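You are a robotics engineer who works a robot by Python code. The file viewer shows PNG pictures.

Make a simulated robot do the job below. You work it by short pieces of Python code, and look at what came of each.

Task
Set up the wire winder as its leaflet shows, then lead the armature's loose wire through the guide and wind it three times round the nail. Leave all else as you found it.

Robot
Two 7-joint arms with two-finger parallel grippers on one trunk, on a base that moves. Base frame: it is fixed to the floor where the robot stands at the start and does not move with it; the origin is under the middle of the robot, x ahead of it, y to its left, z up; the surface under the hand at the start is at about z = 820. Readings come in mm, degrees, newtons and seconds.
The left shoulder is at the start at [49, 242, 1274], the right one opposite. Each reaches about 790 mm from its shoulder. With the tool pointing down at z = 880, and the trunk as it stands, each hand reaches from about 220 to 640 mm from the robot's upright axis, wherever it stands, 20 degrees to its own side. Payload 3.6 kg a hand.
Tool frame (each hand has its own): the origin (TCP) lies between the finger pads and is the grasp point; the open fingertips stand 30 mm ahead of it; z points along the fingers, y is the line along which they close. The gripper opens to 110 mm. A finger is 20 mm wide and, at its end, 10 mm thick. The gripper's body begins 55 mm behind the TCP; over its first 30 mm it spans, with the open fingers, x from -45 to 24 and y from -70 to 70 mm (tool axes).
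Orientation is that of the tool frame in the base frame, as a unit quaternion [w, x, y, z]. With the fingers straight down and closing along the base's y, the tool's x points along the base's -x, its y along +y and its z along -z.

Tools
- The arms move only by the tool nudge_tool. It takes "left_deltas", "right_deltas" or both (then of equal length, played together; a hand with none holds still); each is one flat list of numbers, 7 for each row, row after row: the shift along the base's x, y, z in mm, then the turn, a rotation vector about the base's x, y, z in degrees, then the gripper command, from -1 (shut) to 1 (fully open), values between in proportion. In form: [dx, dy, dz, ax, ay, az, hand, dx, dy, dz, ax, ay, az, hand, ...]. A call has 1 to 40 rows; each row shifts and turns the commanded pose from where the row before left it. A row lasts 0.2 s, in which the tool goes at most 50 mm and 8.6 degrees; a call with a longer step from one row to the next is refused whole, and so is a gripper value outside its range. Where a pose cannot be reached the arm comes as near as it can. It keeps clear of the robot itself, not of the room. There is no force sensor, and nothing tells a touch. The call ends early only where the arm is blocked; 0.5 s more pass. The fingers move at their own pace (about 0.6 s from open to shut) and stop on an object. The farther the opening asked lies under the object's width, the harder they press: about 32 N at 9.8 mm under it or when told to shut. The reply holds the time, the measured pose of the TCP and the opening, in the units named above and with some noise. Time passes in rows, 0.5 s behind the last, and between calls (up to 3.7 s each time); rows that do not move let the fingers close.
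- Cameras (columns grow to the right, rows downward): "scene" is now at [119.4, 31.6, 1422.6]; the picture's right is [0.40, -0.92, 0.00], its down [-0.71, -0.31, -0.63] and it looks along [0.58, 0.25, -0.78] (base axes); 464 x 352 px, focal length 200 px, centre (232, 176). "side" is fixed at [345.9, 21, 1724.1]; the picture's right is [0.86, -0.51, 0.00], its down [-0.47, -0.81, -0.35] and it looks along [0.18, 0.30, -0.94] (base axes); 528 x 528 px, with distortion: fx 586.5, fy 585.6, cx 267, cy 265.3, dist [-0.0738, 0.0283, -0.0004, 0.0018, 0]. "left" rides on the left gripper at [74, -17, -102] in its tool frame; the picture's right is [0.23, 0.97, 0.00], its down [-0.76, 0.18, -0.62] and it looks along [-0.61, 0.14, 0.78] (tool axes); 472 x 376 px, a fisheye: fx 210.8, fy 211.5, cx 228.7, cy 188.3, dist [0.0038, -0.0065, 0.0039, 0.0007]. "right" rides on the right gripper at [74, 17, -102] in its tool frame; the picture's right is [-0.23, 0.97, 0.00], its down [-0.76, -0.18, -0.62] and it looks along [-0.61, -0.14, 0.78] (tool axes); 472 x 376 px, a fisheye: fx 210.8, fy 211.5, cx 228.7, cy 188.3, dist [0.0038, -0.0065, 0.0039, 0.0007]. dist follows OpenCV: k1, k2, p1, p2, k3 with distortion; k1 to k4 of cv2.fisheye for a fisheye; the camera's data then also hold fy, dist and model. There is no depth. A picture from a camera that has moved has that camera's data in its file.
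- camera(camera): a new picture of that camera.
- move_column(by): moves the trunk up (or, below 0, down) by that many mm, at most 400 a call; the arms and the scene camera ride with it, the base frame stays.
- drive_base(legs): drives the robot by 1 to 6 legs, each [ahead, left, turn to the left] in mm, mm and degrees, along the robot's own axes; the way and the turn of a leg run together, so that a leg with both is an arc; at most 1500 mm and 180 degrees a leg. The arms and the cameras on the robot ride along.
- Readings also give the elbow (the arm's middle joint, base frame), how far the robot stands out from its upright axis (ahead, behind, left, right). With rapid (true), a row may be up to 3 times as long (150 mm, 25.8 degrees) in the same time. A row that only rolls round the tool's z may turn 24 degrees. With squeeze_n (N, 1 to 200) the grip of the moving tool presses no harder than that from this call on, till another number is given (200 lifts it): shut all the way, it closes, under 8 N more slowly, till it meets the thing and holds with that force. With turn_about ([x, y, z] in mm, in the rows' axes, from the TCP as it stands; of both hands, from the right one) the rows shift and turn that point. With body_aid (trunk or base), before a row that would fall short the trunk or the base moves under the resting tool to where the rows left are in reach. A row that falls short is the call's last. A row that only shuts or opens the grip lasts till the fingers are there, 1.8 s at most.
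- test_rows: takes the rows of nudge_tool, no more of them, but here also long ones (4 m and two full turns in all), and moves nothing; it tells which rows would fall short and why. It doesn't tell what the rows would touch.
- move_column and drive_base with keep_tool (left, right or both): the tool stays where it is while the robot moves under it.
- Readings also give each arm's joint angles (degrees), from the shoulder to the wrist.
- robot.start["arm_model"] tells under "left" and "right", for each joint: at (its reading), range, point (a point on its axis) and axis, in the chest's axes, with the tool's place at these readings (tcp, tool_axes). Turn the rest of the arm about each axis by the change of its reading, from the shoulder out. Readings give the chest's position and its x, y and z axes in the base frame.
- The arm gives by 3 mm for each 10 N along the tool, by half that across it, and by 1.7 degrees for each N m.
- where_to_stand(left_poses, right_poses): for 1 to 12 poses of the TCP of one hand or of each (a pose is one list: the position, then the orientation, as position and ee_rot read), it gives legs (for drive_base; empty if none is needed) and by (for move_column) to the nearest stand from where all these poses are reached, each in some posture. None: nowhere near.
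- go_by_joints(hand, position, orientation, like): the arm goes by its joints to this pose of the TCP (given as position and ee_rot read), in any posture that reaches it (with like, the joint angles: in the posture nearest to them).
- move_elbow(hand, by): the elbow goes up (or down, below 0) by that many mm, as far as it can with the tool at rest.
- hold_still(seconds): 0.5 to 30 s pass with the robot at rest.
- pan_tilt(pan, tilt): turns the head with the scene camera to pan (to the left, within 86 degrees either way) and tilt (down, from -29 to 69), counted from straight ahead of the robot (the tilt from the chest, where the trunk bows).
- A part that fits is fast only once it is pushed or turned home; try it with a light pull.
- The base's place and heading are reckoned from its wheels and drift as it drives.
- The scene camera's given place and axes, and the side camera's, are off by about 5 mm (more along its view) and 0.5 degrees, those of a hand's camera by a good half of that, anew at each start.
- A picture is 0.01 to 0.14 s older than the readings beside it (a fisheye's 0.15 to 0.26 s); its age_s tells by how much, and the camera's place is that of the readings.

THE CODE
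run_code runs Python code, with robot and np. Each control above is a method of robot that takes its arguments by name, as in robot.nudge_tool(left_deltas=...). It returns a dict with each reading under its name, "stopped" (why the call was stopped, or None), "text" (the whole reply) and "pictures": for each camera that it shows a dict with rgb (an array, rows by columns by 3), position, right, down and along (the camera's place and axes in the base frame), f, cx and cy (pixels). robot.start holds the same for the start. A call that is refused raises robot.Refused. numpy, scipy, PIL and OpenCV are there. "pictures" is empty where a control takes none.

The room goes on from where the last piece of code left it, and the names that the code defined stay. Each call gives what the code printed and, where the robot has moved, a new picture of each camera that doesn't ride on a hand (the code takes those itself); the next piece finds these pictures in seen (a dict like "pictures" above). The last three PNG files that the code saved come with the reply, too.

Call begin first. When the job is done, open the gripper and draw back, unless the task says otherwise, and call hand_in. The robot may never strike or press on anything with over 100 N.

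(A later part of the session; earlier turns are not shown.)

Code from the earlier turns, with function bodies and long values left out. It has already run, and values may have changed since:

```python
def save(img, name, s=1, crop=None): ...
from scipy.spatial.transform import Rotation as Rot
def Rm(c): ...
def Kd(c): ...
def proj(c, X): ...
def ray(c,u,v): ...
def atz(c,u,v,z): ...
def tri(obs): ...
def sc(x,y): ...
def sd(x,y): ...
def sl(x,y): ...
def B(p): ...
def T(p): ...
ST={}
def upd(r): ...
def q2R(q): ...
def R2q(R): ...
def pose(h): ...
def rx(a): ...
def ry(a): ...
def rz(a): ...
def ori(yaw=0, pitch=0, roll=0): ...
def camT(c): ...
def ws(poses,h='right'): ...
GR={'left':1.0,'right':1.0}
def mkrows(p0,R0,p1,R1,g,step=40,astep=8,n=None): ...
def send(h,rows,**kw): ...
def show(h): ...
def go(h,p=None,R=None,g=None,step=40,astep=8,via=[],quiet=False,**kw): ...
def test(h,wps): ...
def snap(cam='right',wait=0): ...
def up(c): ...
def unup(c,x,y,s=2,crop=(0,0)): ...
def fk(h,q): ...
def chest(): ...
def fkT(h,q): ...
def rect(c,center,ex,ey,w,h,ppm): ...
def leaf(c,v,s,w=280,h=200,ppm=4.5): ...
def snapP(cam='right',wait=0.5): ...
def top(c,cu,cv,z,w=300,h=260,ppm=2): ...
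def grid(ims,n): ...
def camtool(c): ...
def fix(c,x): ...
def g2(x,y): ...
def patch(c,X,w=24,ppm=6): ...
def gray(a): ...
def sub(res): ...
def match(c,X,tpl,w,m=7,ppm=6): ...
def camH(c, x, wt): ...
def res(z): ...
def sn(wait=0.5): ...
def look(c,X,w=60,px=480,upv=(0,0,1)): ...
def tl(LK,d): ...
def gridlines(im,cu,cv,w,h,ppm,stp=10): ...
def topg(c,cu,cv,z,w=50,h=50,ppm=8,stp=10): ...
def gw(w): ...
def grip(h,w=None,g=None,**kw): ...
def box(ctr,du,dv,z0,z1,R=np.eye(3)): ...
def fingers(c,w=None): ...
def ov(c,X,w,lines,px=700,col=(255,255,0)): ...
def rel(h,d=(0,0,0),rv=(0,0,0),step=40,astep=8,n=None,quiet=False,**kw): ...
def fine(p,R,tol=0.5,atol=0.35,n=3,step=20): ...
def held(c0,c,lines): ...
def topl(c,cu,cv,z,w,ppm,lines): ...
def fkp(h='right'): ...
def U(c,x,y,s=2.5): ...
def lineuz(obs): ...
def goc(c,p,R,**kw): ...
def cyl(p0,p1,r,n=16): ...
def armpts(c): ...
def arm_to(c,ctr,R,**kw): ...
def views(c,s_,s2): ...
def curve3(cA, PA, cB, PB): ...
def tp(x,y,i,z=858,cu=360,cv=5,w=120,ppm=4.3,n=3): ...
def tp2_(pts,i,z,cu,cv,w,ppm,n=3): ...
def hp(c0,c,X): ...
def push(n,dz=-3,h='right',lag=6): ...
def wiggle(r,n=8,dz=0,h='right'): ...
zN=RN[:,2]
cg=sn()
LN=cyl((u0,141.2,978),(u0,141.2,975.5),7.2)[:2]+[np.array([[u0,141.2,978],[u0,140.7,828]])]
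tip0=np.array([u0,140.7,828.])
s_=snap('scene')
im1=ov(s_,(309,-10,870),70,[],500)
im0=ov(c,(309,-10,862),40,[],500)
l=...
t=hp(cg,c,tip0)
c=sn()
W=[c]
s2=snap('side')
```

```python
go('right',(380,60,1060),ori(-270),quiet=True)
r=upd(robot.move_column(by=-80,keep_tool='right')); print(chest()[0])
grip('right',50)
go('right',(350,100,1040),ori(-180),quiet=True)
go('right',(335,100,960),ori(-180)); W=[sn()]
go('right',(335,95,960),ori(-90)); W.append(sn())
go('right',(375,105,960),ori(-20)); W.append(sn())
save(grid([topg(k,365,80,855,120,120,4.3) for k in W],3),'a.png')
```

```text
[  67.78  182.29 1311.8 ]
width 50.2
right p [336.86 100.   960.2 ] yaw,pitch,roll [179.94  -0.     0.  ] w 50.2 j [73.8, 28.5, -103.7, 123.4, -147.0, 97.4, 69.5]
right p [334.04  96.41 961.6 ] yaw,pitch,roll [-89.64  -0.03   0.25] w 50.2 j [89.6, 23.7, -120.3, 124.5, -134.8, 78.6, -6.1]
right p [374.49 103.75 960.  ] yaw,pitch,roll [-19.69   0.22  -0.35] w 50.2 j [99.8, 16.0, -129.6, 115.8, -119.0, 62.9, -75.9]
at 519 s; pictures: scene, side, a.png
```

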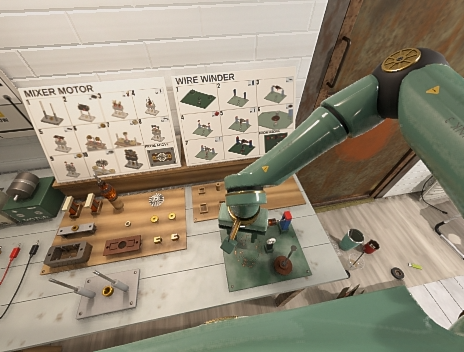

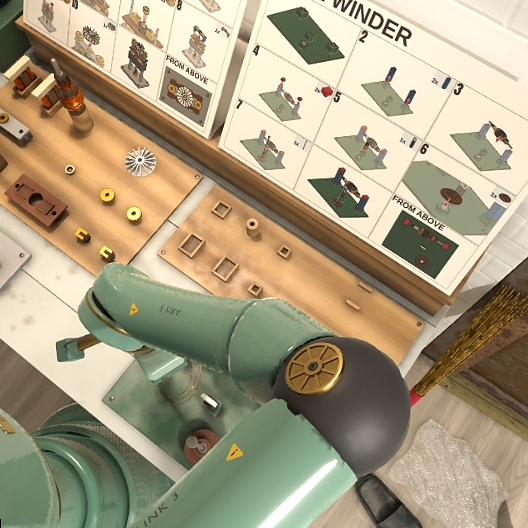

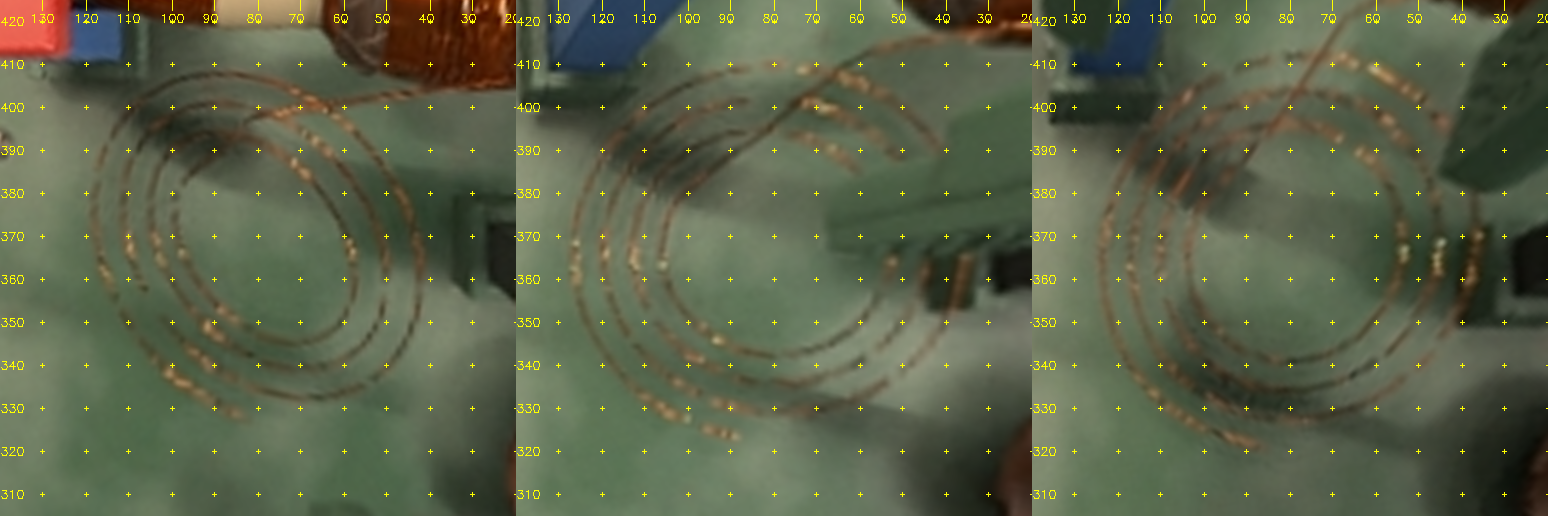

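```python
from scipy.ndimage import gaussian_filter, map_coordinates, grey_opening, median_filter
from scipy.optimize import minimize
def tri_t(obs): 
    X,e=tri([(c,*proj(c,p)[0]) for c,p in obs]); return X,e
a=dict(z=855,cu=365,cv=80,w=120,ppm=4.3)
print(tri_t([(W[i],tp(x,y,i,**a)) for i,(x,y) in enumerate([(245,418),(740,436),(1266,446)])]))
def wscore(c):
    if 'ws' in c: return c['ws']
    im=c['rgb'].astype(np.float32)
    red=(im[...,0]-im[...,1])/(im[...,0]+im[...,1]+30)*255
    red=gaussian_filter(red,0.5)
    th=red-grey_opening(red,size=(5,5))
    c['ws']=np.minimum(th,12); return c['ws']
def resamp(Pp,ds):
    Pp=np.array(Pp,float); s_=np.r_[0,np.cumsum(np.linalg.norm(np.diff(Pp,axis=0),axis=1))]
    t=np.linspace(0,s_[-1],max(2,int(round(s_[-1]/ds))+1)); return np.stack([np.interp(t,s_,Pp[:,k]) for k in range(3)],1)
def plen(Pp): return np.linalg.norm(np.diff(Pp,axis=0),axis=1).sum()
def snake(cams,P0,ds=3,sig=(1.5,0.8),lam=1.5,iters=150):
    X=resamp(P0,ds)
    for sg in sig:
        maps=[]
        for c in cams:
            m=gaussian_filter(wscore(c),sg)*sg; gy,gx=np.gradient(m); maps.append((m,gx,gy))
        def f(x):
            Y=x.reshape(-1,3); E=0; G=np.zeros_like(Y)
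            for c,(m,gx,gy) in zip(cams,maps):
                uv=proj(c,Y); co=[uv[:,1],uv[:,0]]
                E-=map_coordinates(m,co,order=1).sum(); a=map_coordinates(gx,co,order=1); b=map_coordinates(gy,co,order=1)
                for k in range(3):
                    e=np.zeros(3); e[k]=0.1; d=(proj(c,Y+e)-uv)/0.1; G[:,k]-=a*d[:,0]+b*d[:,1]
            return E,G
        for it in range(iters):
            E,G=f(X.ravel())
            t=np.gradient(X,axis=0); t/=np.linalg.norm(t,axis=1)[:,None]
            G-=t*(G*t).sum(1)[:,None]
            n=len(X); D=np.diff(np.eye(n),3,axis=0) if n>4 else np.zeros((1,n)); D2=np.diff(np.eye(n),2,axis=0)
            st=0.06*sg
            X=np.linalg.solve(np.eye(n)+st*lam*(10*D.T@D+D2.T@D2),X-st*G)
        X=resamp(X,ds)
    return X
def ovs(cams,X,w,lines,px=500,both=False):
    a=[ov(c,X,w,lines,px,(0,255,255)) for c in cams]
    return np.hstack(a) if not both else np.vstack([np.hstack([ov(c,X,w,[],px) for c in cams]),np.hstack(a)])
t=np.radians(np.linspace(0,230,30))
tipW=tri_t([(W[i],tp(x,y,i,**a)) for i,(x,y) in enumerate([(245,418),(740,436),(1266,446)])])[0]
uu=366-42*np.cos(t+.12); vv=80+42*np.sin(t+.12)
P0=np.stack([uu,vv,tipW[2]+(uu-324)*0.4-(vv-80)*0.2],1)
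X=snake(W,P0); print(X[::3])
save(ovs(W,(365,80,860),110,[X]),'a.png')
```

```text
(array([321.95,  82.35, 841.39]), [array([0.6, 0.3]), array([0.2, 0.1]), array([ 0.7, -0.3])])
[[322.34  85.   838.86]
 [325.31  92.84 835.74]
 [329.22 100.36 832.88]
 [334.78 106.95 830.54]
 [341.68 112.47 829.24]
 [349.27 117.07 829.94]
 [355.71 119.12 835.3 ]
 [359.56 117.17 843.11]
 [364.51 116.98 850.48]
 [371.44 117.42 856.07]
 [379.69 117.15 859.44]
 [388.47 115.81 859.51]
 [396.19 111.88 857.47]
 [402.09 105.29 856.59]
 [405.78  97.32 858.03]
 [407.42  89.09 861.07]
 [406.97  81.02 864.87]
 [404.34  73.05 867.89]
 [401.34  64.68 868.07]
 [402.01  55.95 868.6 ]
 [403.15  48.49 873.21]
 [398.75  42.58 877.9 ]]
at 519 s; pictures: a.png
```

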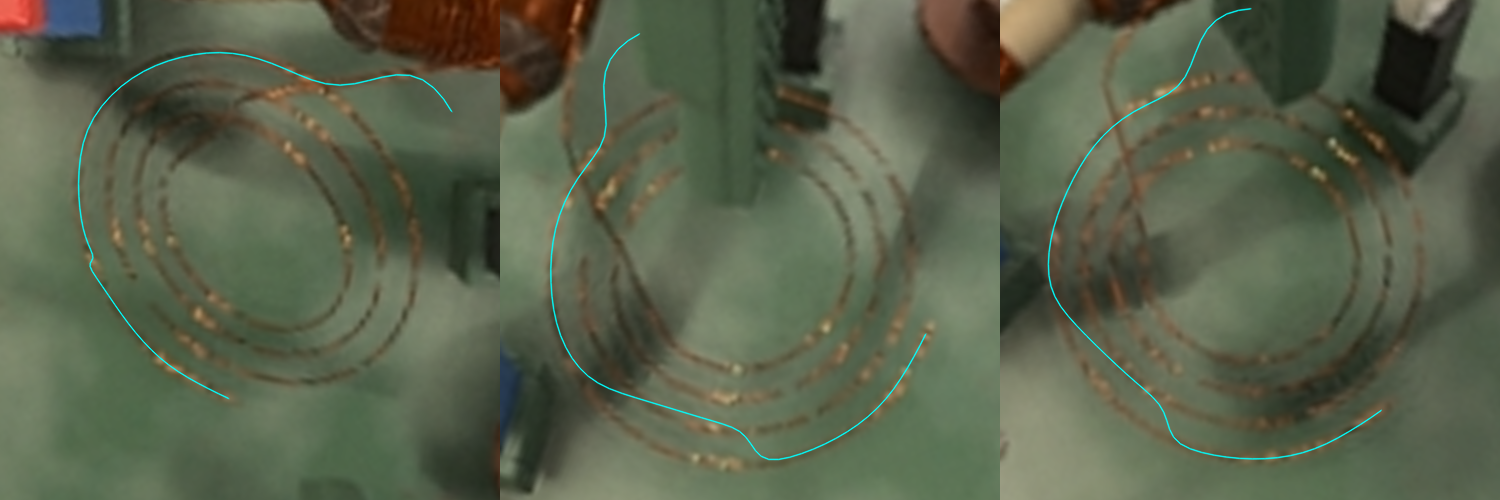

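```python
AX=np.array([425.5,-5.5,892.3])
R0s=ry(-8)@ori(90); R1s=ry(45)@ori(90)
grip('right',34)
go('right',(440,40,1030),ori(-90),via=[((385,105,1030),ori(-20))],quiet=True)
go('right',(450,0,1030),ori(-270),via=[(None,ori(-180))])
test('right',[(AX-70*R0s[:,2],R0s),(AX-19*R0s[:,2],R0s),(AX-19*R1s[:,2],R1s)])
go('right',AX-70*R0s[:,2],R0s)
c=sn(); print(c['tp2'])
save(topg(c,425,-15,892.3,80,60,10),'a.png')
```

```text
width 34.0
right p [ 449.1   -1.8 1030.8] yaw,pitch,roll [90.26  0.13  0.22] w 34.0 j [88.8, 44.0, -101.9, 113.3, -126.4, 92.5, 132.5]
every row is in reach
right p [416.27  -4.21 961.7 ] yaw,pitch,roll [90.32 -0.11 -8.17] w 34.0 j [81.0, 46.1, -108.3, 121.2, -145.2, 83.9, 148.4]
[415.94  -3.54 961.86]
at 529 s; pictures: scene, side, a.png
```

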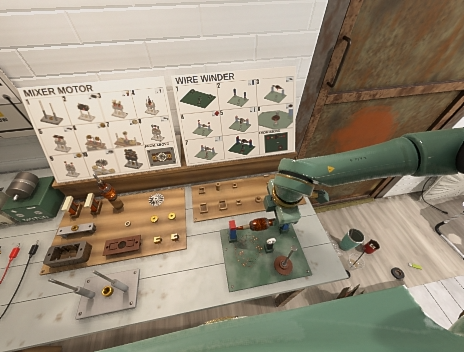

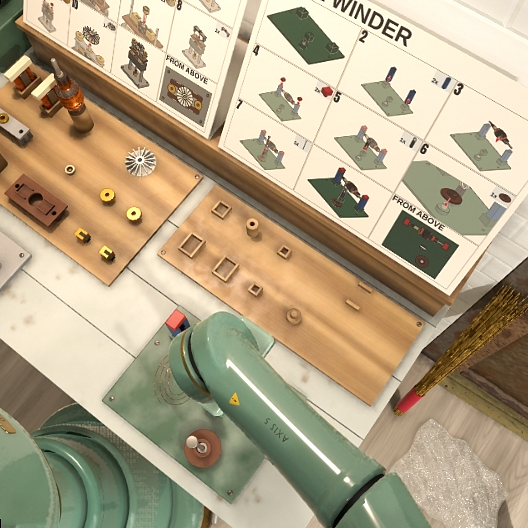

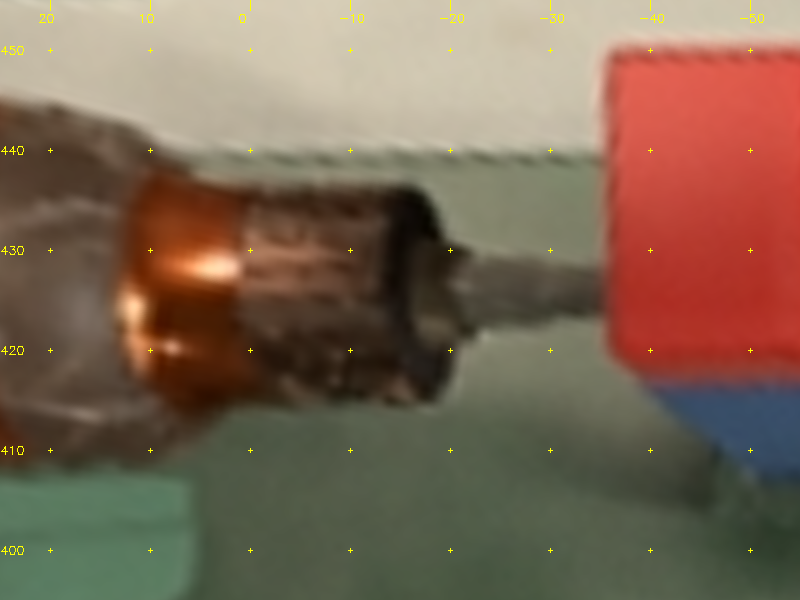

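```python
AX=np.array([425.6,-7,892.3])
def arc(h,ctr,rv,astep=5,quiet=True,**kw):
    p0,R0=pose(h); rv=np.array(rv,float); n=max(1,int(np.ceil(np.linalg.norm(rv)/astep)))
    rows=[]; prev=p0
    for i in range(1,n+1):
        p=ctr+Rot.from_rotvec(np.radians(rv*i/n)).apply(p0-ctr)
        rows.append(list(map(float,B(p-prev)))+list(map(float,B(rv/n)))+[float(GR[h])]); prev=p
    r=send(h,rows,**kw)
    if not quiet: show(h)
    return r
goc(c,AX-19*R0s[:,2],R0s,step=12)
c=sn(); print(c['tp2'],AX-19*R0s[:,2])
def stroke(a=53):
    grip('right',g=-1,squeeze_n=10)
    ctr=pose('right')[0]+19*pose('right')[1][:,2]
    arc('right',ctr,(0,a,0),quiet=False)
    grip('right',34)
    ctr=pose('right')[0]+19*pose('right')[1][:,2]
    arc('right',ctr,(0,-a,0),astep=8,quiet=False)
stroke()
s_=snap('scene'); s2=snap('side')
save(np.hstack([look(s_,(400,60,920),240,600)[0],look(s2,(400,60,920),240,600,(1,0,0))[0]]),'a.png')
```

```text
right p [423.31  -7.84 910.7 ] yaw,pitch,roll [89.75 -0.03 -8.02] w 34.0 j [74.1, 44.0, -108.5, 113.5, -148.0, 78.3, 148.6]
[422.05  -7.43 910.35] [422.96  -7.   911.12]
width 21.5
right p [438.2   -7.29 903.2 ] yaw,pitch,roll [89.89  0.   45.06] w 21.5 j [74.4, 19.1, -113.1, 55.1, -99.9, 114.2, 84.2]
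width 33.8
right p [422.53  -6.86 910.  ] yaw,pitch,roll [89.75 -0.07 -8.18] w 33.8 j [75.4, 43.7, -110.3, 113.6, -147.5, 76.9, 150.1]
at 537 s; pictures: scene, side, a.png
```

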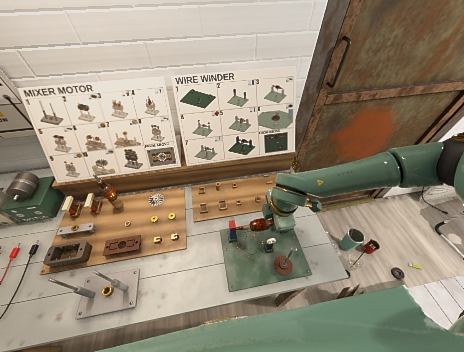

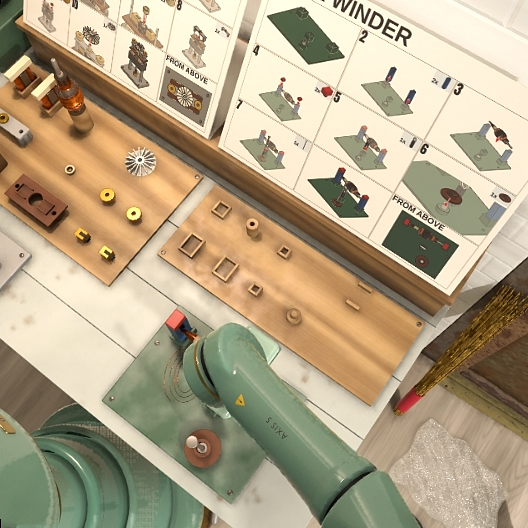

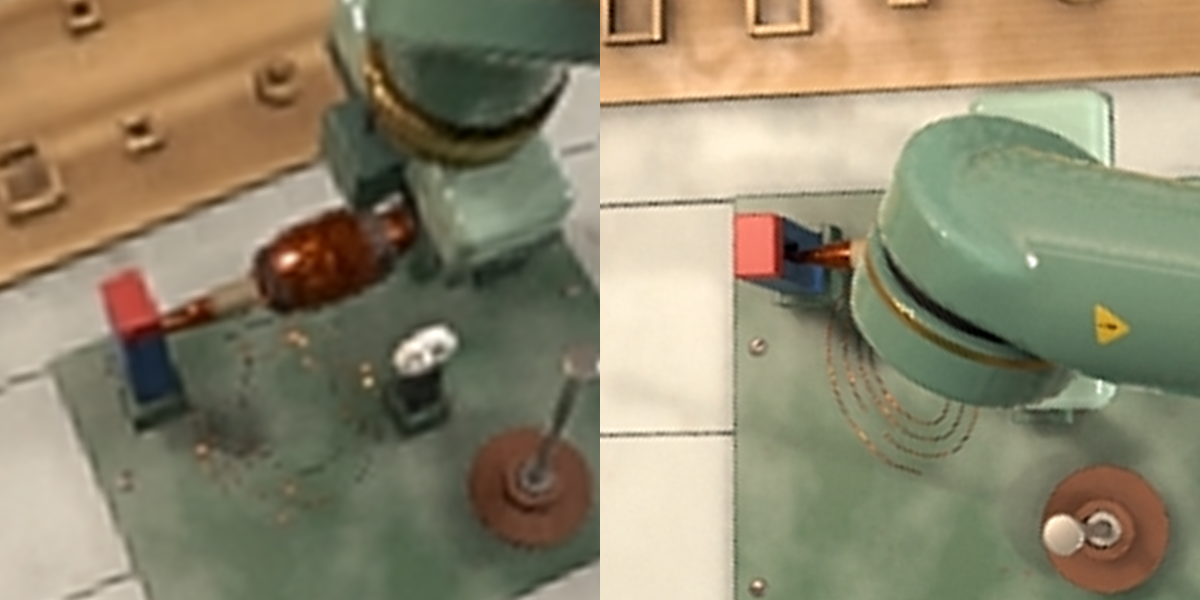

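```python
import inspect
cs=snap('side'); cc=snap('scene'); cr=sn(0)
save(cs,'a.png',2); 
save(grid([look(c,(380,60,860),220,700)[0] for c in (cs,cc,cr)],3),'b.png')
save(cr,'c.png',2)
show('right'); show('left')
```

```text
right p [422.53  -6.86 910.  ] yaw,pitch,roll [89.75 -0.07 -8.18] w 33.8 j [75.4, 43.7, -110.3, 113.6, -147.5, 76.9, 150.1]
left p [ 350.41  660.18 1236.1 ] yaw,pitch,roll [-0.17 -0.61 -0.11] w 110.2 j [-24.6, 85.7, 53.5, 114.5, 163.8, -155.0, 89.4]
at 537 s; pictures: a.png, c.png
```

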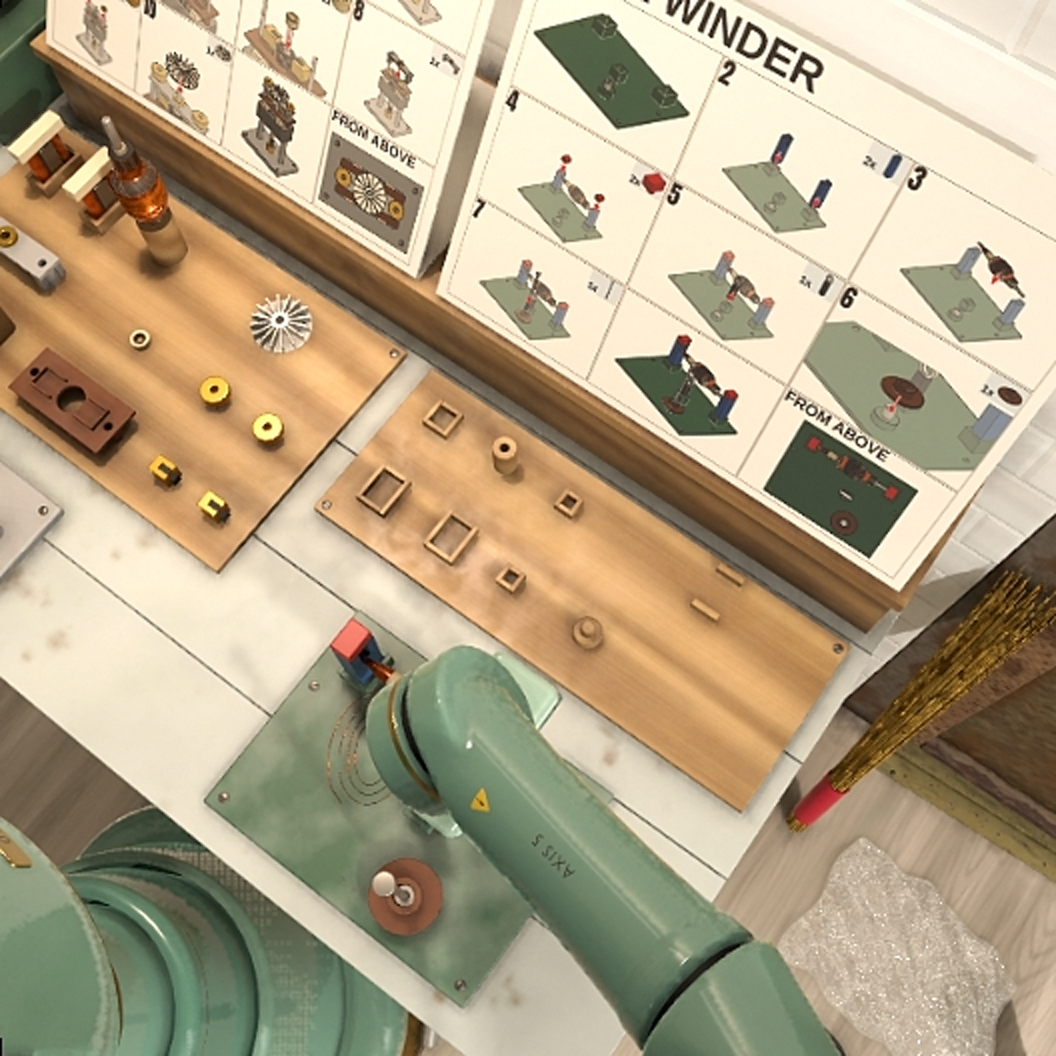

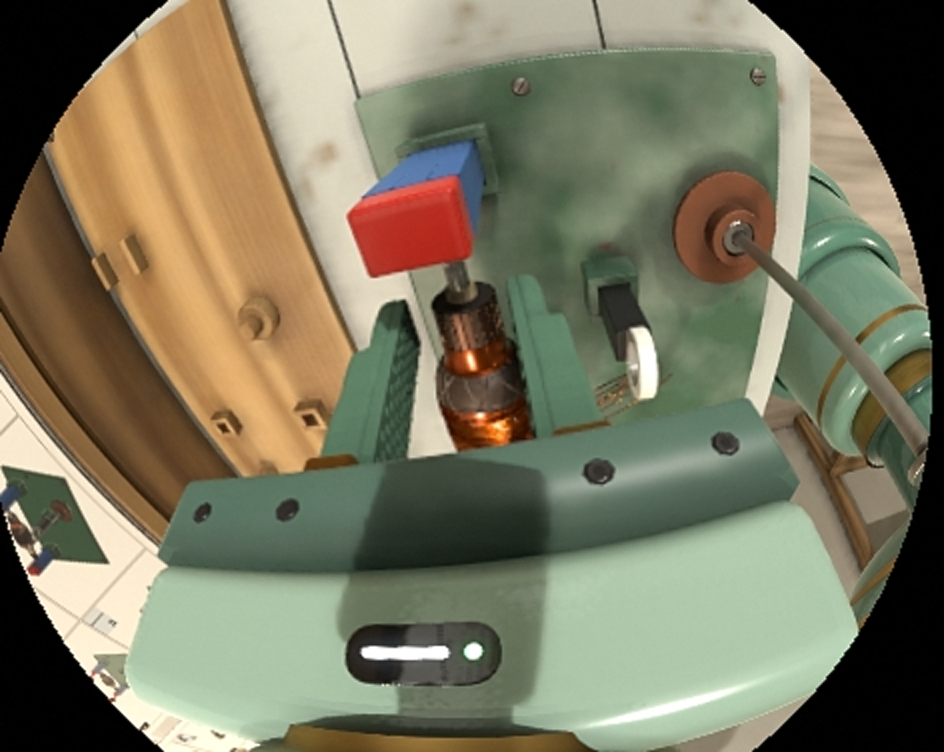

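View /b.png

```text
The path /b.png does not exist. Please provide a valid path.
```

```python
import os; print(os.getcwd())
rel('right',(0,0,90),squeeze_n=200)
go('right',(400,-10,1010),ori(90),g=1)
c1=sn()
cs=snap('side'); cc=snap('scene')
save(c1,'c.png',2)
save(grid([look(c,(380,60,860),200,600)[0] for c in (cs,cc,c1)],3),'b.png')
```

```text
/workdir/runs/start0
right p [422.45  -5.52 999.3 ] yaw,pitch,roll [89.76  0.12 -8.05] w 33.8 j [86.9, 47.7, -107.4, 123.6, -139.9, 86.5, 146.2]
right p [ 400.17  -11.74 1012.5 ] yaw,pitch,roll [90.2   0.22 -0.13] w 109.9 j [88.1, 48.9, -106.2, 124.0, -131.1, 89.6, 140.7]
at 539 s; pictures: scene, side, c.png, b.png
```

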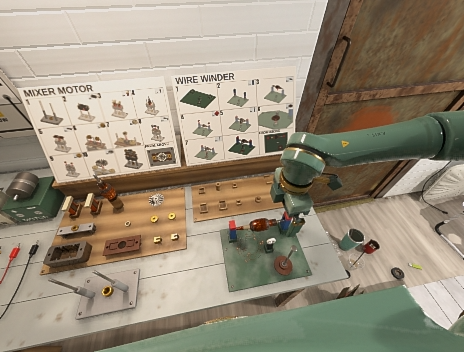

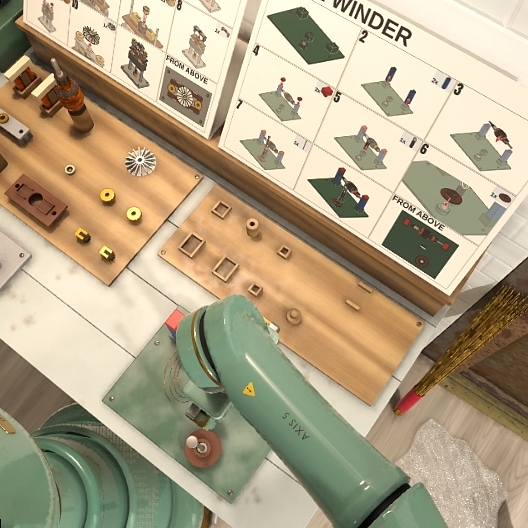

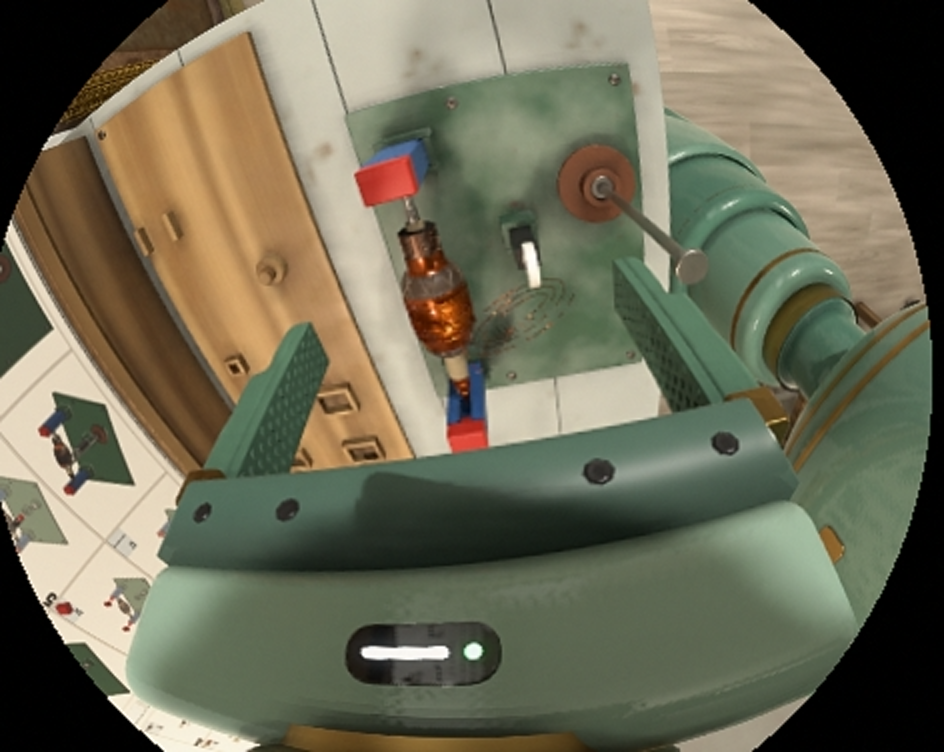

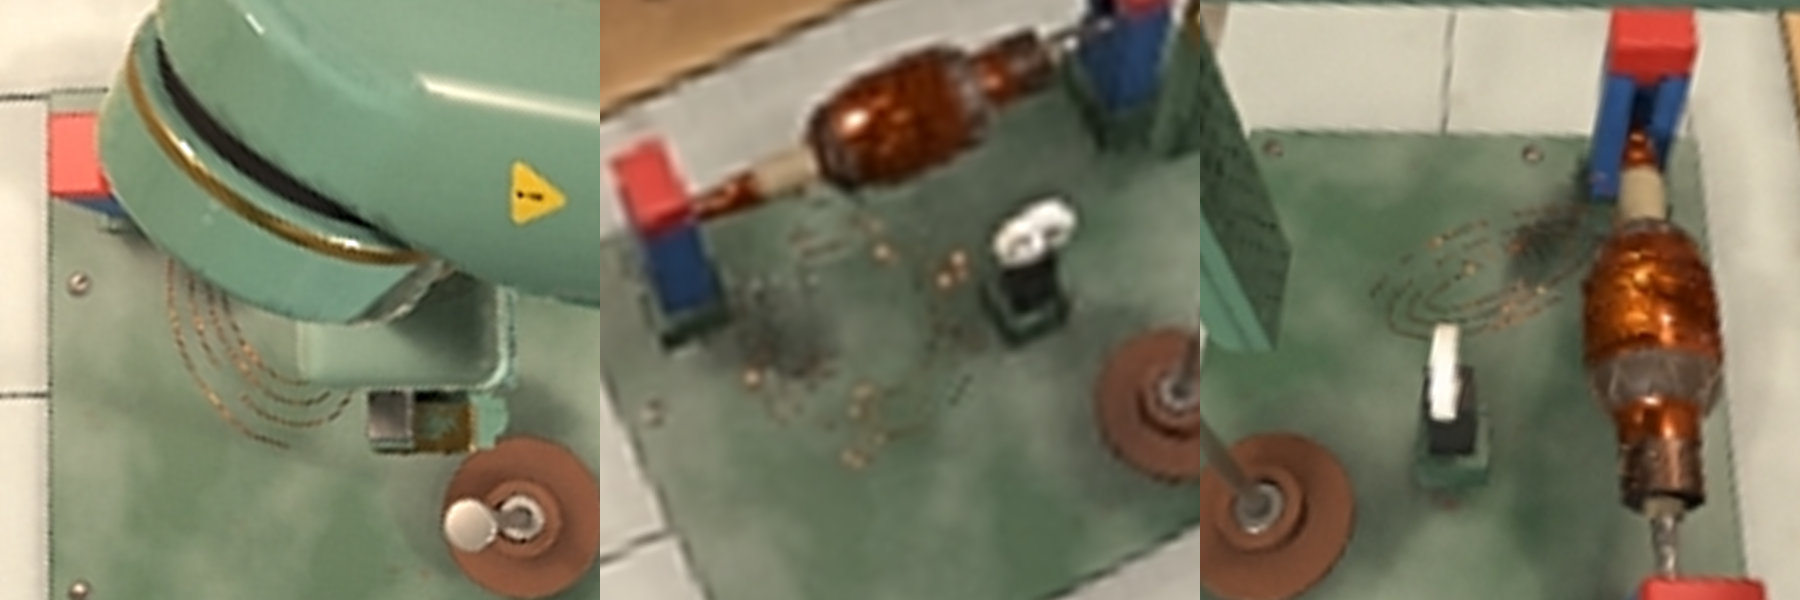

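```python
go('right',(400,60,1010),ori(90))
go('right',(385,110,985),ori(90))
c2=sn()
save(c2,'c.png',2)
save(look(c2,(370,70,860),160,900,upv=(1,0,0))[0],'b.png')
```

```text
right p [ 399.06   60.16 1008.5 ] yaw,pitch,roll [90.2  -0.51 -0.06] w 109.9 j [86.6, 34.9, -104.6, 119.4, -131.8, 92.4, 149.1]
right p [383.16 110.4  984.5 ] yaw,pitch,roll [89.69  0.06  0.32] w 109.9 j [81.9, 25.9, -104.2, 115.5, -135.3, 92.4, 155.4]
at 542 s; pictures: scene, side, c.png, b.png
```

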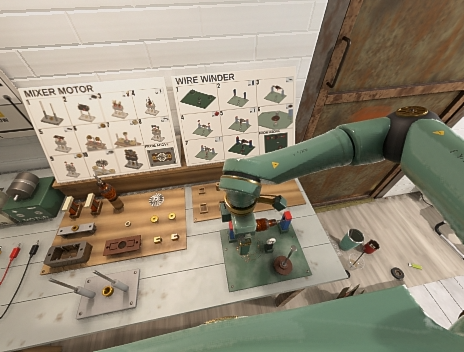

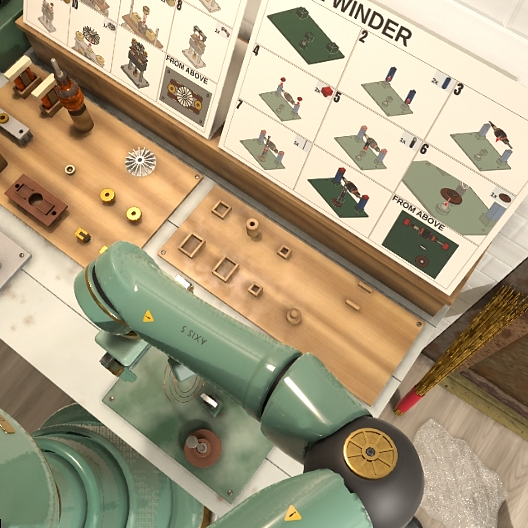

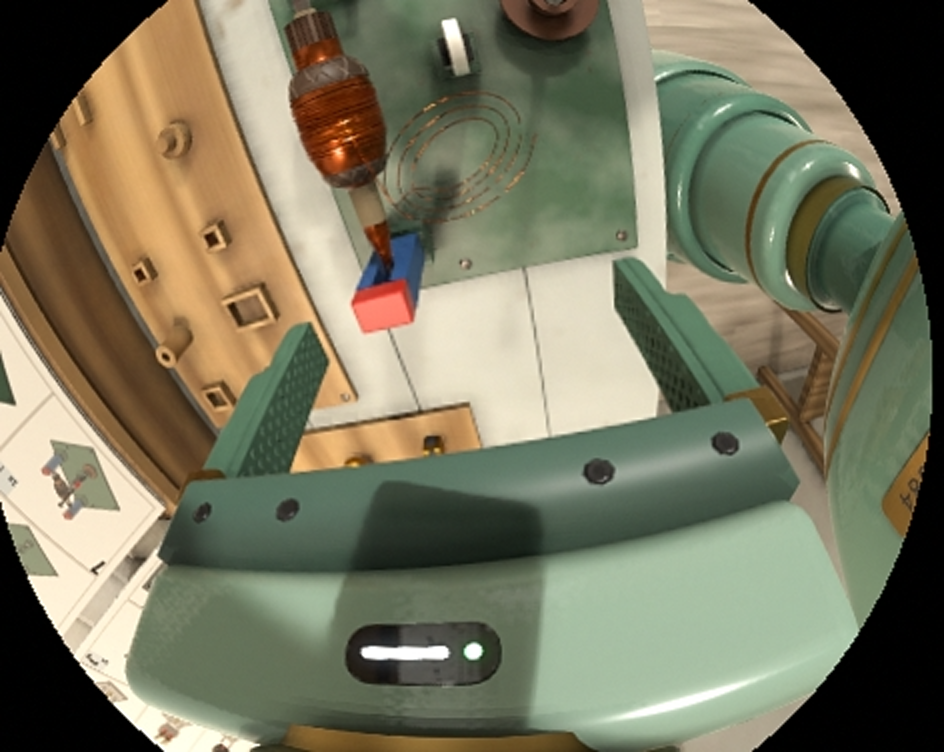

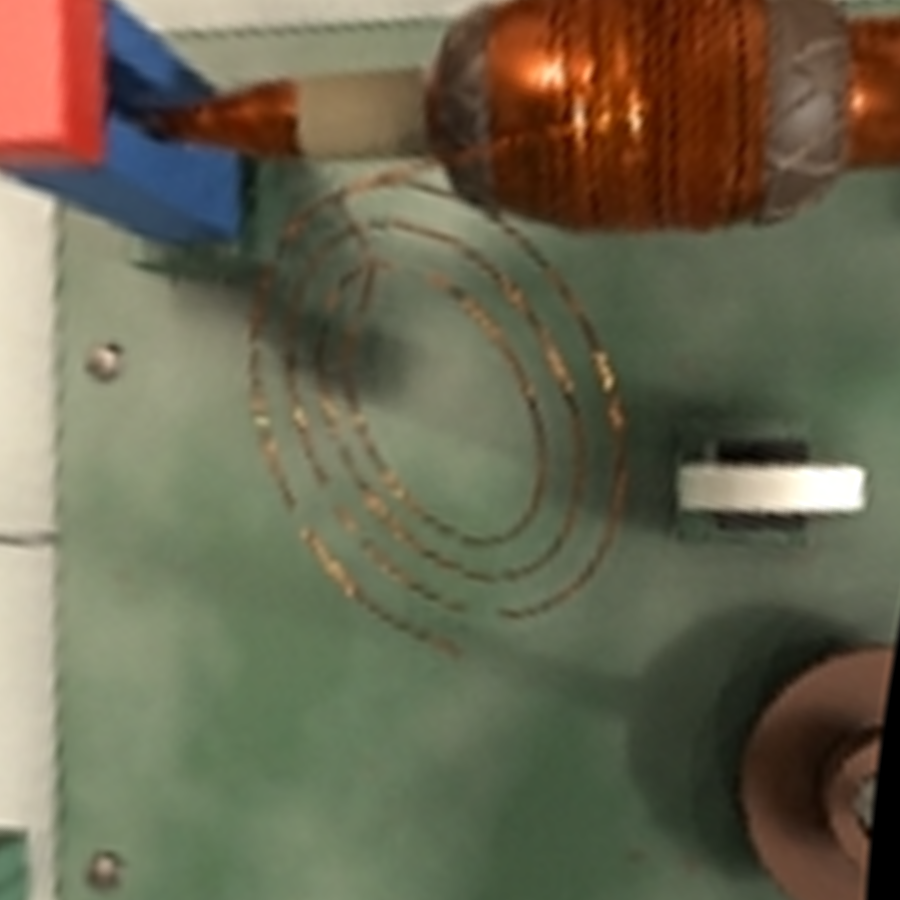

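```python
go('right',(385,190,975),ori(90))
c3=sn()
go('right',(340,170,950),ori(90))
c4=sn()
go('right',(340,230,930),ori(90))
c5=sn()
save(grid([look(c,(370,70,860),150,600,upv=(1,0,0))[0] for c in (c2,c3,c4,c5)],2),'b.png')
for c in (c2,c3,c4,c5): print(c['position'])
```

```text
right p [387.28 189.54 975.4 ] yaw,pitch,roll [89.69  0.06  0.32] w 109.9 j [80.3, 11.2, -103.2, 103.9, -134.2, 93.3, 158.1]
right p [340.72 169.26 950.3 ] yaw,pitch,roll [90.2   0.09 -0.35] w 109.9 j [76.7, 14.1, -107.2, 113.1, -141.8, 92.8, 166.1]
right p [339.15 230.06 928.  ] yaw,pitch,roll [90.2  -0.06 -0.32] w 109.9 j [72.8, 2.9, -106.5, 100.5, -141.8, 92.7, 165.3]
[ 368.32   38.24 1086.93]
[ 371.39  117.48 1077.73]
[ 323.76   97.22 1053.53]
[ 322.7   157.59 1031.13]
at 546 s; pictures: scene, side, b.png
```

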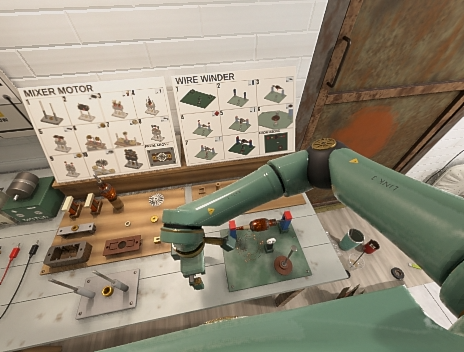

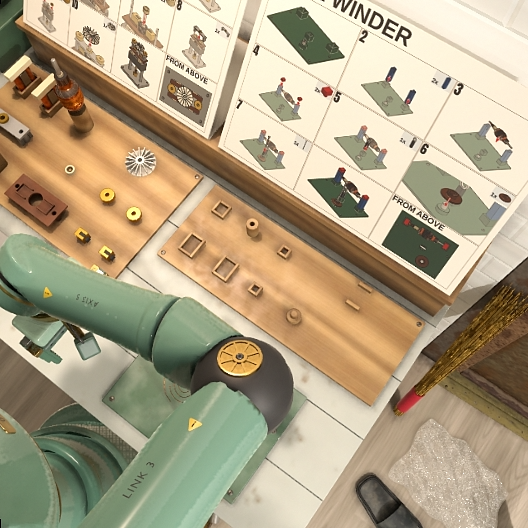

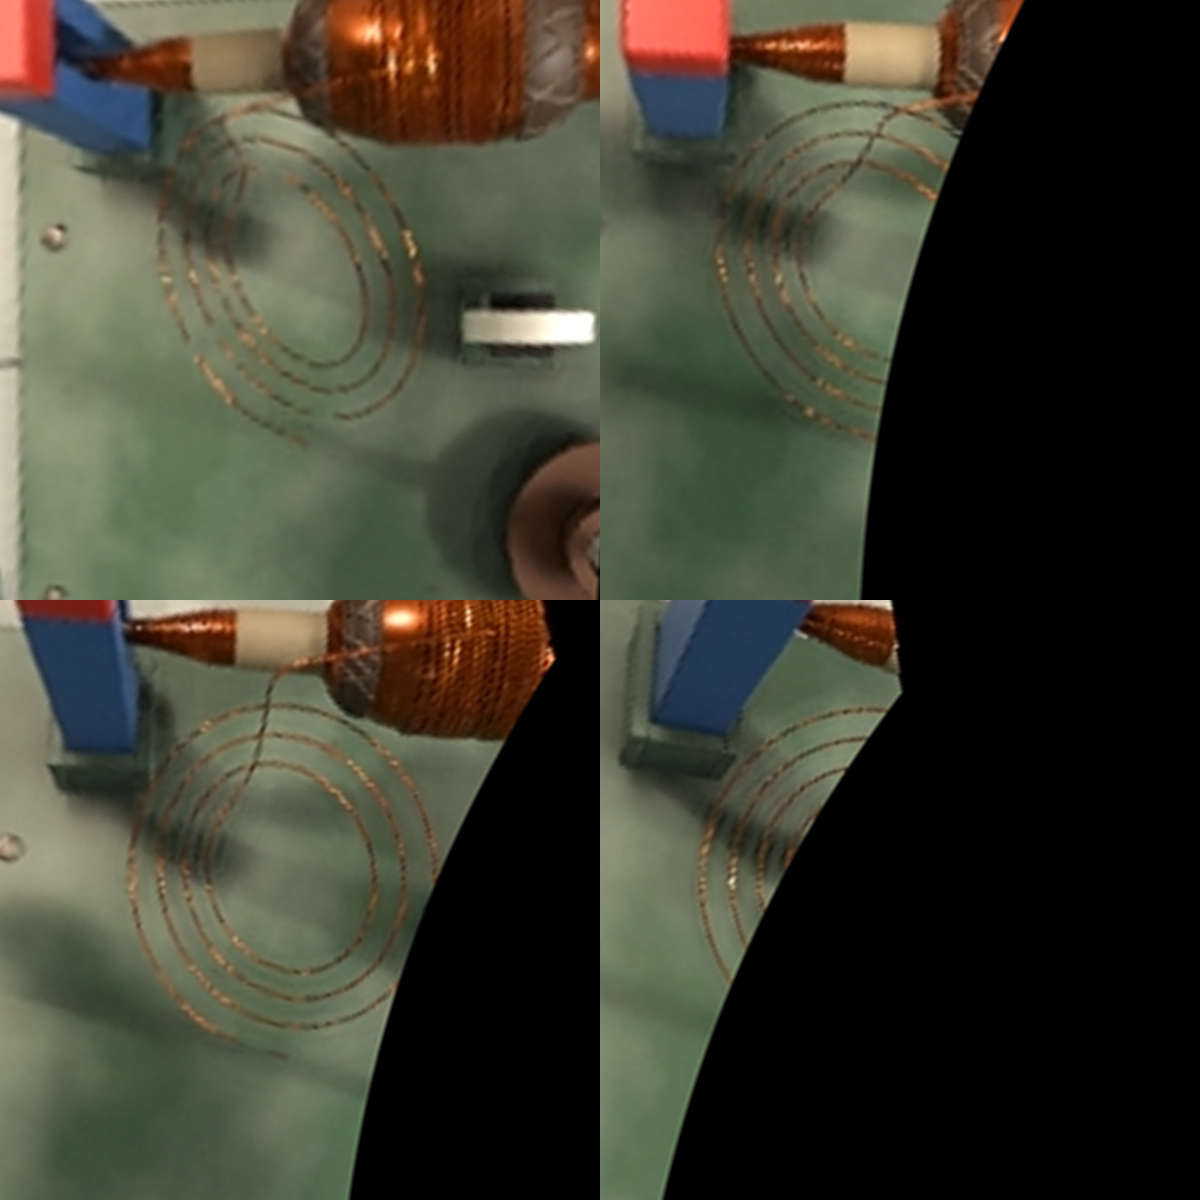

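```python
LK=[look(c,(370,70,860),150,600,upv=(1,0,0)) for c in (c2,c3,c4,c5)]
o=tl(LK,{'end':[(0,306,443),(2,290,457)],'bend':[(0,228,112),(1,283,122),(2,274,78)],'anchor':[(0,400,68),(2,492,32)]})
```

```text
end [331.92  70.35 844.93] [array([ 0., -0.]), array([-0.,  0.])]
bend [408.56  80.81 897.48] [array([1.1, 0.6]), array([-2.4, -0.2]), array([ 1.2, -0.6])]
anchor [409.93  42.32 922.39] [array([ 0.9, -1.4]), array([-1. ,  1.6])]
at 546 s; pictures: none, as the robot has not moved
```

```python
from scipy.optimize import minimize
def spiral(x,n=260,turns=3.3):
    C=x[:3]; R=Rot.from_rotvec(np.radians([x[3],x[4],0])).as_matrix()
    th=np.linspace(0,turns*2*np.pi,n)   # from the free end inward
    r=x[6]-x[7]*th/2/np.pi; a=np.radians(x[5])-th
    return C+np.stack([r*np.cos(a),r*np.sin(a),x[8]*th/2/np.pi],1)@R.T
def fitsp(cams,x0,sigs=(2,1.2,.7),extra=None):
    x=np.array(x0,float)
    for sg in sigs:
        maps=[gaussian_filter(wscore(c),sg) for c in cams]
        def f(x):
            Y=spiral(x); E=0
            for c,m in zip(cams,maps):
                uv=proj(c,Y); E-=map_coordinates(m,[uv[:,1],uv[:,0]],order=1).mean()
            if extra: E+=extra(Y,x)
            return E
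        r=minimize(f,x,method='Powell',options=dict(xtol=1e-2,ftol=1e-4)); x=r.x
    return x,r.fun
# initial plane from outer-turn outline in two views
pA=[(306,443),(230,402),(180,325),(160,245),(170,170),(215,125),(275,108),(345,145),(395,205),(420,280),(415,360),(385,402),(345,417)]
pB=[(290,457),(215,430),(160,370),(131,285),(140,205),(200,130),(280,105),(360,125),(415,190),(437,270),(425,345),(380,405),(310,428)]
def onray(L,x,y):
    c,u,v=L[1](x,y); return c['position']+ray(c,u,v)*200
Q=curve3(c2,[onray(LK[0],*p) for p in pA],c4,resamp([onray(LK[2],*p) for p in pB],2))
print(Q)
```

```text
[[  331.92    70.37   844.86]
 [  343.28    60.35   920.4 ]
 [  338.49    64.57   888.56]
 [  341.91    92.27   839.1 ]
 [  354.49    66.54   957.14]
 [  363.02   107.47   835.48]
 [  365.65    73.15   960.15]
 [  385.5    112.64   837.75]
 [  378.07    80.47   945.48]
 [  403.09   103.38   860.03]
 [  396.77    91.53   901.3 ]
 [  427.65   107.18   793.98]
 [  412.3     89.34   869.78]
 [  495.76   135.4    506.37]
 [  415.17    73.95   873.53]
 [  675.49   194.16  -652.57]
 [  404.36    56.53   882.85]
 [  707.11   146.61 -1993.76]
 [  390.89    45.46   881.73]
 [  401.4     47.94   -79.68]
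 [  374.26    39.98   877.42]
 [  341.42    44.6    624.71]
 [  355.15    41.35   860.67]
 [  348.91    42.83   753.32]
 [  345.58    55.1    899.1 ]
 [  341.16    58.37   862.66]]
at 546 s; pictures: none, as the robot has not moved
```

```python
G_=np.array([[331.9,70.4,844.9],[341.9,92.3,839.1],[363,107.5,835.5],[385.5,112.6,837.8],[403,103.4,860],[412.3,89.3,869.8],[415.2,74,873.5],[404.4,56.5,882.9],[390.9,45.5,881.7],[374.3,40,877.4],[355.2,41.4,860.7]])
m=G_.mean(0); U,S,Vt=np.linalg.svd(G_-m); n_=Vt[2]*np.sign(Vt[2][2]); print(m,n_)
rv=np.cross([0,0,1],n_); rv=np.degrees(rv/np.linalg.norm(rv)*np.arccos(n_[2])); print(rv)
best=None
for a0 in (175,185,195):
  x,e=fitsp([c1,c2,c3,c4],[375,76,859,rv[0],rv[1],a0,46,6.7,0],sigs=(1.2,.7),extra=lambda Y,x:0.02*np.sum((Y[0]-G_[0])**2))
  print(x,e)
  if best is None or e<best[1]: best=(x,e)
SP=spiral(best[0])
save(ovs([c1,c2,c4],(372,72,862),130,[SP],600),'b.png'); print(SP[:80:6])
```

```text
[379.78  75.72 860.3 ] [-0.36  0.43  0.83]
[-25.92 -22.07   0.  ]
[376.31  74.67 855.97 -29.63 -18.82 181.31  45.79   6.78   2.28] -20.573681265864643
[376.25  74.68 856.08 -29.72 -18.71 181.34  45.82   6.79   2.28] -20.57697488763656
[376.3   74.66 856.05 -29.78 -18.72 181.34  45.85   6.81   2.29] -20.577207824529058
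[[332.75  69.96 842.52]
 [339.32  88.79 833.97]
 [354.01 104.04 830.59]
 [373.34 112.41 833.06]
 [392.84 112.18 840.72]
 [408.13 103.64 851.76]
 [415.87  88.92 863.67]
 [414.49  71.47 873.77]
 [404.51  55.3  879.89]
 [388.37  44.02 880.79]
 [369.82  40.05 876.41]
 [353.07  44.12 867.92]
 [341.81  55.13 857.34]
 [338.41  70.46 847.13]]
at 546 s; pictures: b.png
```

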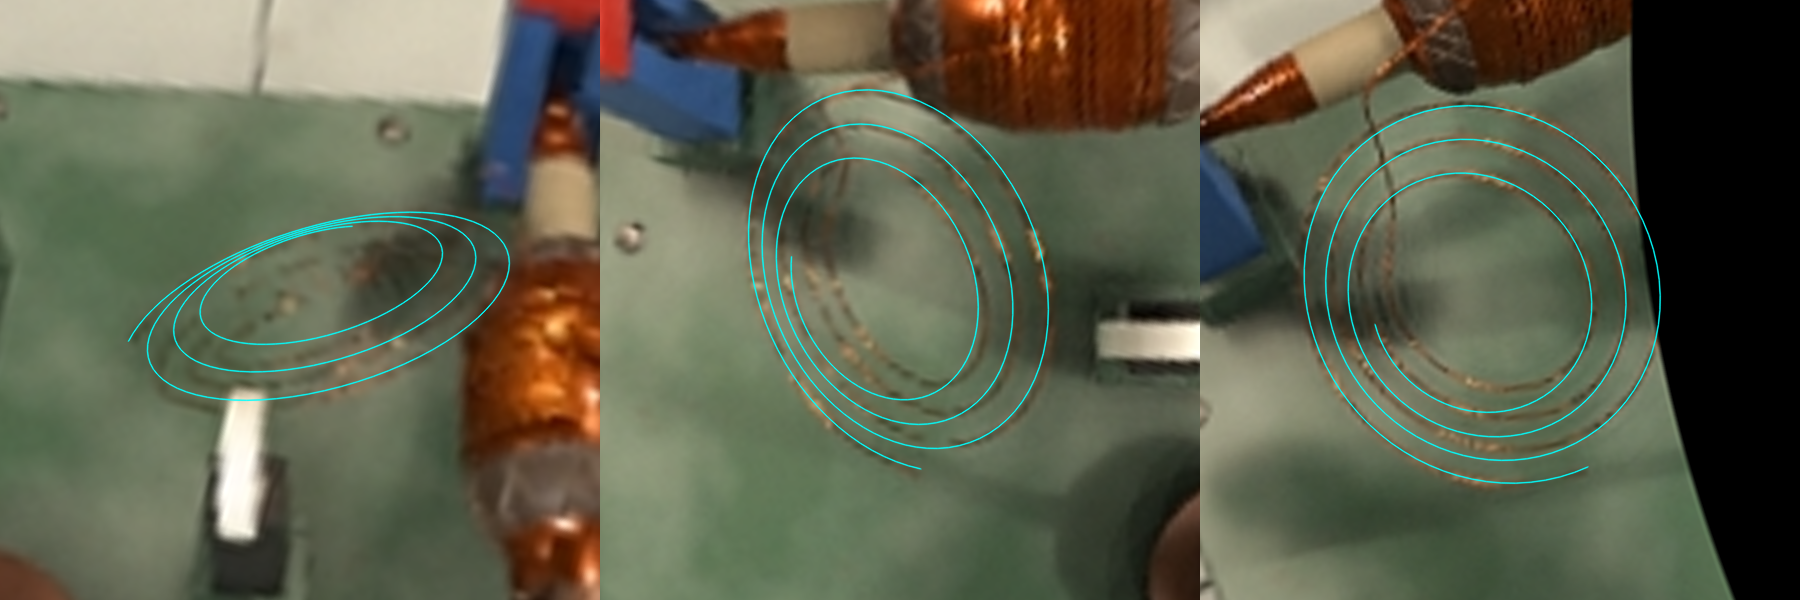

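```python
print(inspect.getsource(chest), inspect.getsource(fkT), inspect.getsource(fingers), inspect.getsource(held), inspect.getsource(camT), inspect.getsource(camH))
print({k:v for k,v in ST.items()})
for a in (30,40):
    R=ry(-a)@ori(90); tip=np.array([335,70,841.]); p=tip-30*R[:,2]
    print(a,p); test('right',[((340,150,980),ori(90)),(p+[0,0,60],R),(p,R)])
```

```text
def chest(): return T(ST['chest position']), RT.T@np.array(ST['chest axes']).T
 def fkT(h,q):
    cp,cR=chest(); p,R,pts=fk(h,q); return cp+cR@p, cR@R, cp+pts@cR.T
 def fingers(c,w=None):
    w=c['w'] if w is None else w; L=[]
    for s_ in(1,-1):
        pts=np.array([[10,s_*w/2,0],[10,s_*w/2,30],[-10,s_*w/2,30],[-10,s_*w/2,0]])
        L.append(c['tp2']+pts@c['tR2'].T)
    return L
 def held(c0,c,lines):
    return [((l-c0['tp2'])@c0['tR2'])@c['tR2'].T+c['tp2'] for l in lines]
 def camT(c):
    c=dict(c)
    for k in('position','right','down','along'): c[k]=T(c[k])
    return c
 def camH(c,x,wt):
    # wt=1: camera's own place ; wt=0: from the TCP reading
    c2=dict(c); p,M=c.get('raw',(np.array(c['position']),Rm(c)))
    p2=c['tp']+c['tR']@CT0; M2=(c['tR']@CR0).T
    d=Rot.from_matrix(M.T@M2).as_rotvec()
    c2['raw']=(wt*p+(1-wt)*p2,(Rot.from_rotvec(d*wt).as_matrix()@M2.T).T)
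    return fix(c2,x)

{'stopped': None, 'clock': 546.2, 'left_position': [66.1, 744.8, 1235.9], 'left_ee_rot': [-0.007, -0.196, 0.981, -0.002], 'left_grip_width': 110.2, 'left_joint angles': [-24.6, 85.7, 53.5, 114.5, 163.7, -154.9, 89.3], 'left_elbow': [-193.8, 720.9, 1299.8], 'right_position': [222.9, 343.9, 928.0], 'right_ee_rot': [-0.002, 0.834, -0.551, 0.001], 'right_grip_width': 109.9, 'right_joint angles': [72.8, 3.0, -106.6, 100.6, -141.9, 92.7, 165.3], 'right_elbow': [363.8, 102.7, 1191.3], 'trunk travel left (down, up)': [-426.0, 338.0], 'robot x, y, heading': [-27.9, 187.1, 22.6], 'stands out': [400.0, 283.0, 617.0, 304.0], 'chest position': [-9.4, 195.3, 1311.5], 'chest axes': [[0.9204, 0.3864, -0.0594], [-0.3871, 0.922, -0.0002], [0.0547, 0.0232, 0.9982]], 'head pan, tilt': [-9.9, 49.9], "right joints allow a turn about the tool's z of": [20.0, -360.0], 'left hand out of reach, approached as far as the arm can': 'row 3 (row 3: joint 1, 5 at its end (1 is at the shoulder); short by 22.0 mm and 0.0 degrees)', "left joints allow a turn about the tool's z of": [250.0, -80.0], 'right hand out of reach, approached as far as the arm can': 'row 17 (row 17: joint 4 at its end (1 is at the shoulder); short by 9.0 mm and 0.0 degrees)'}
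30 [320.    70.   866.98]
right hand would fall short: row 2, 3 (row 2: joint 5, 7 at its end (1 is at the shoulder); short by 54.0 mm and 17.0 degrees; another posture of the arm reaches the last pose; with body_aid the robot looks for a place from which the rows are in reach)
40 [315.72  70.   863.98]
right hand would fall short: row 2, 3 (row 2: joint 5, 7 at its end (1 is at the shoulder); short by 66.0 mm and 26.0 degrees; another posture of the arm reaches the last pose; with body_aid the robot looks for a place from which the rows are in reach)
at 546 s; pictures: scene, side
```

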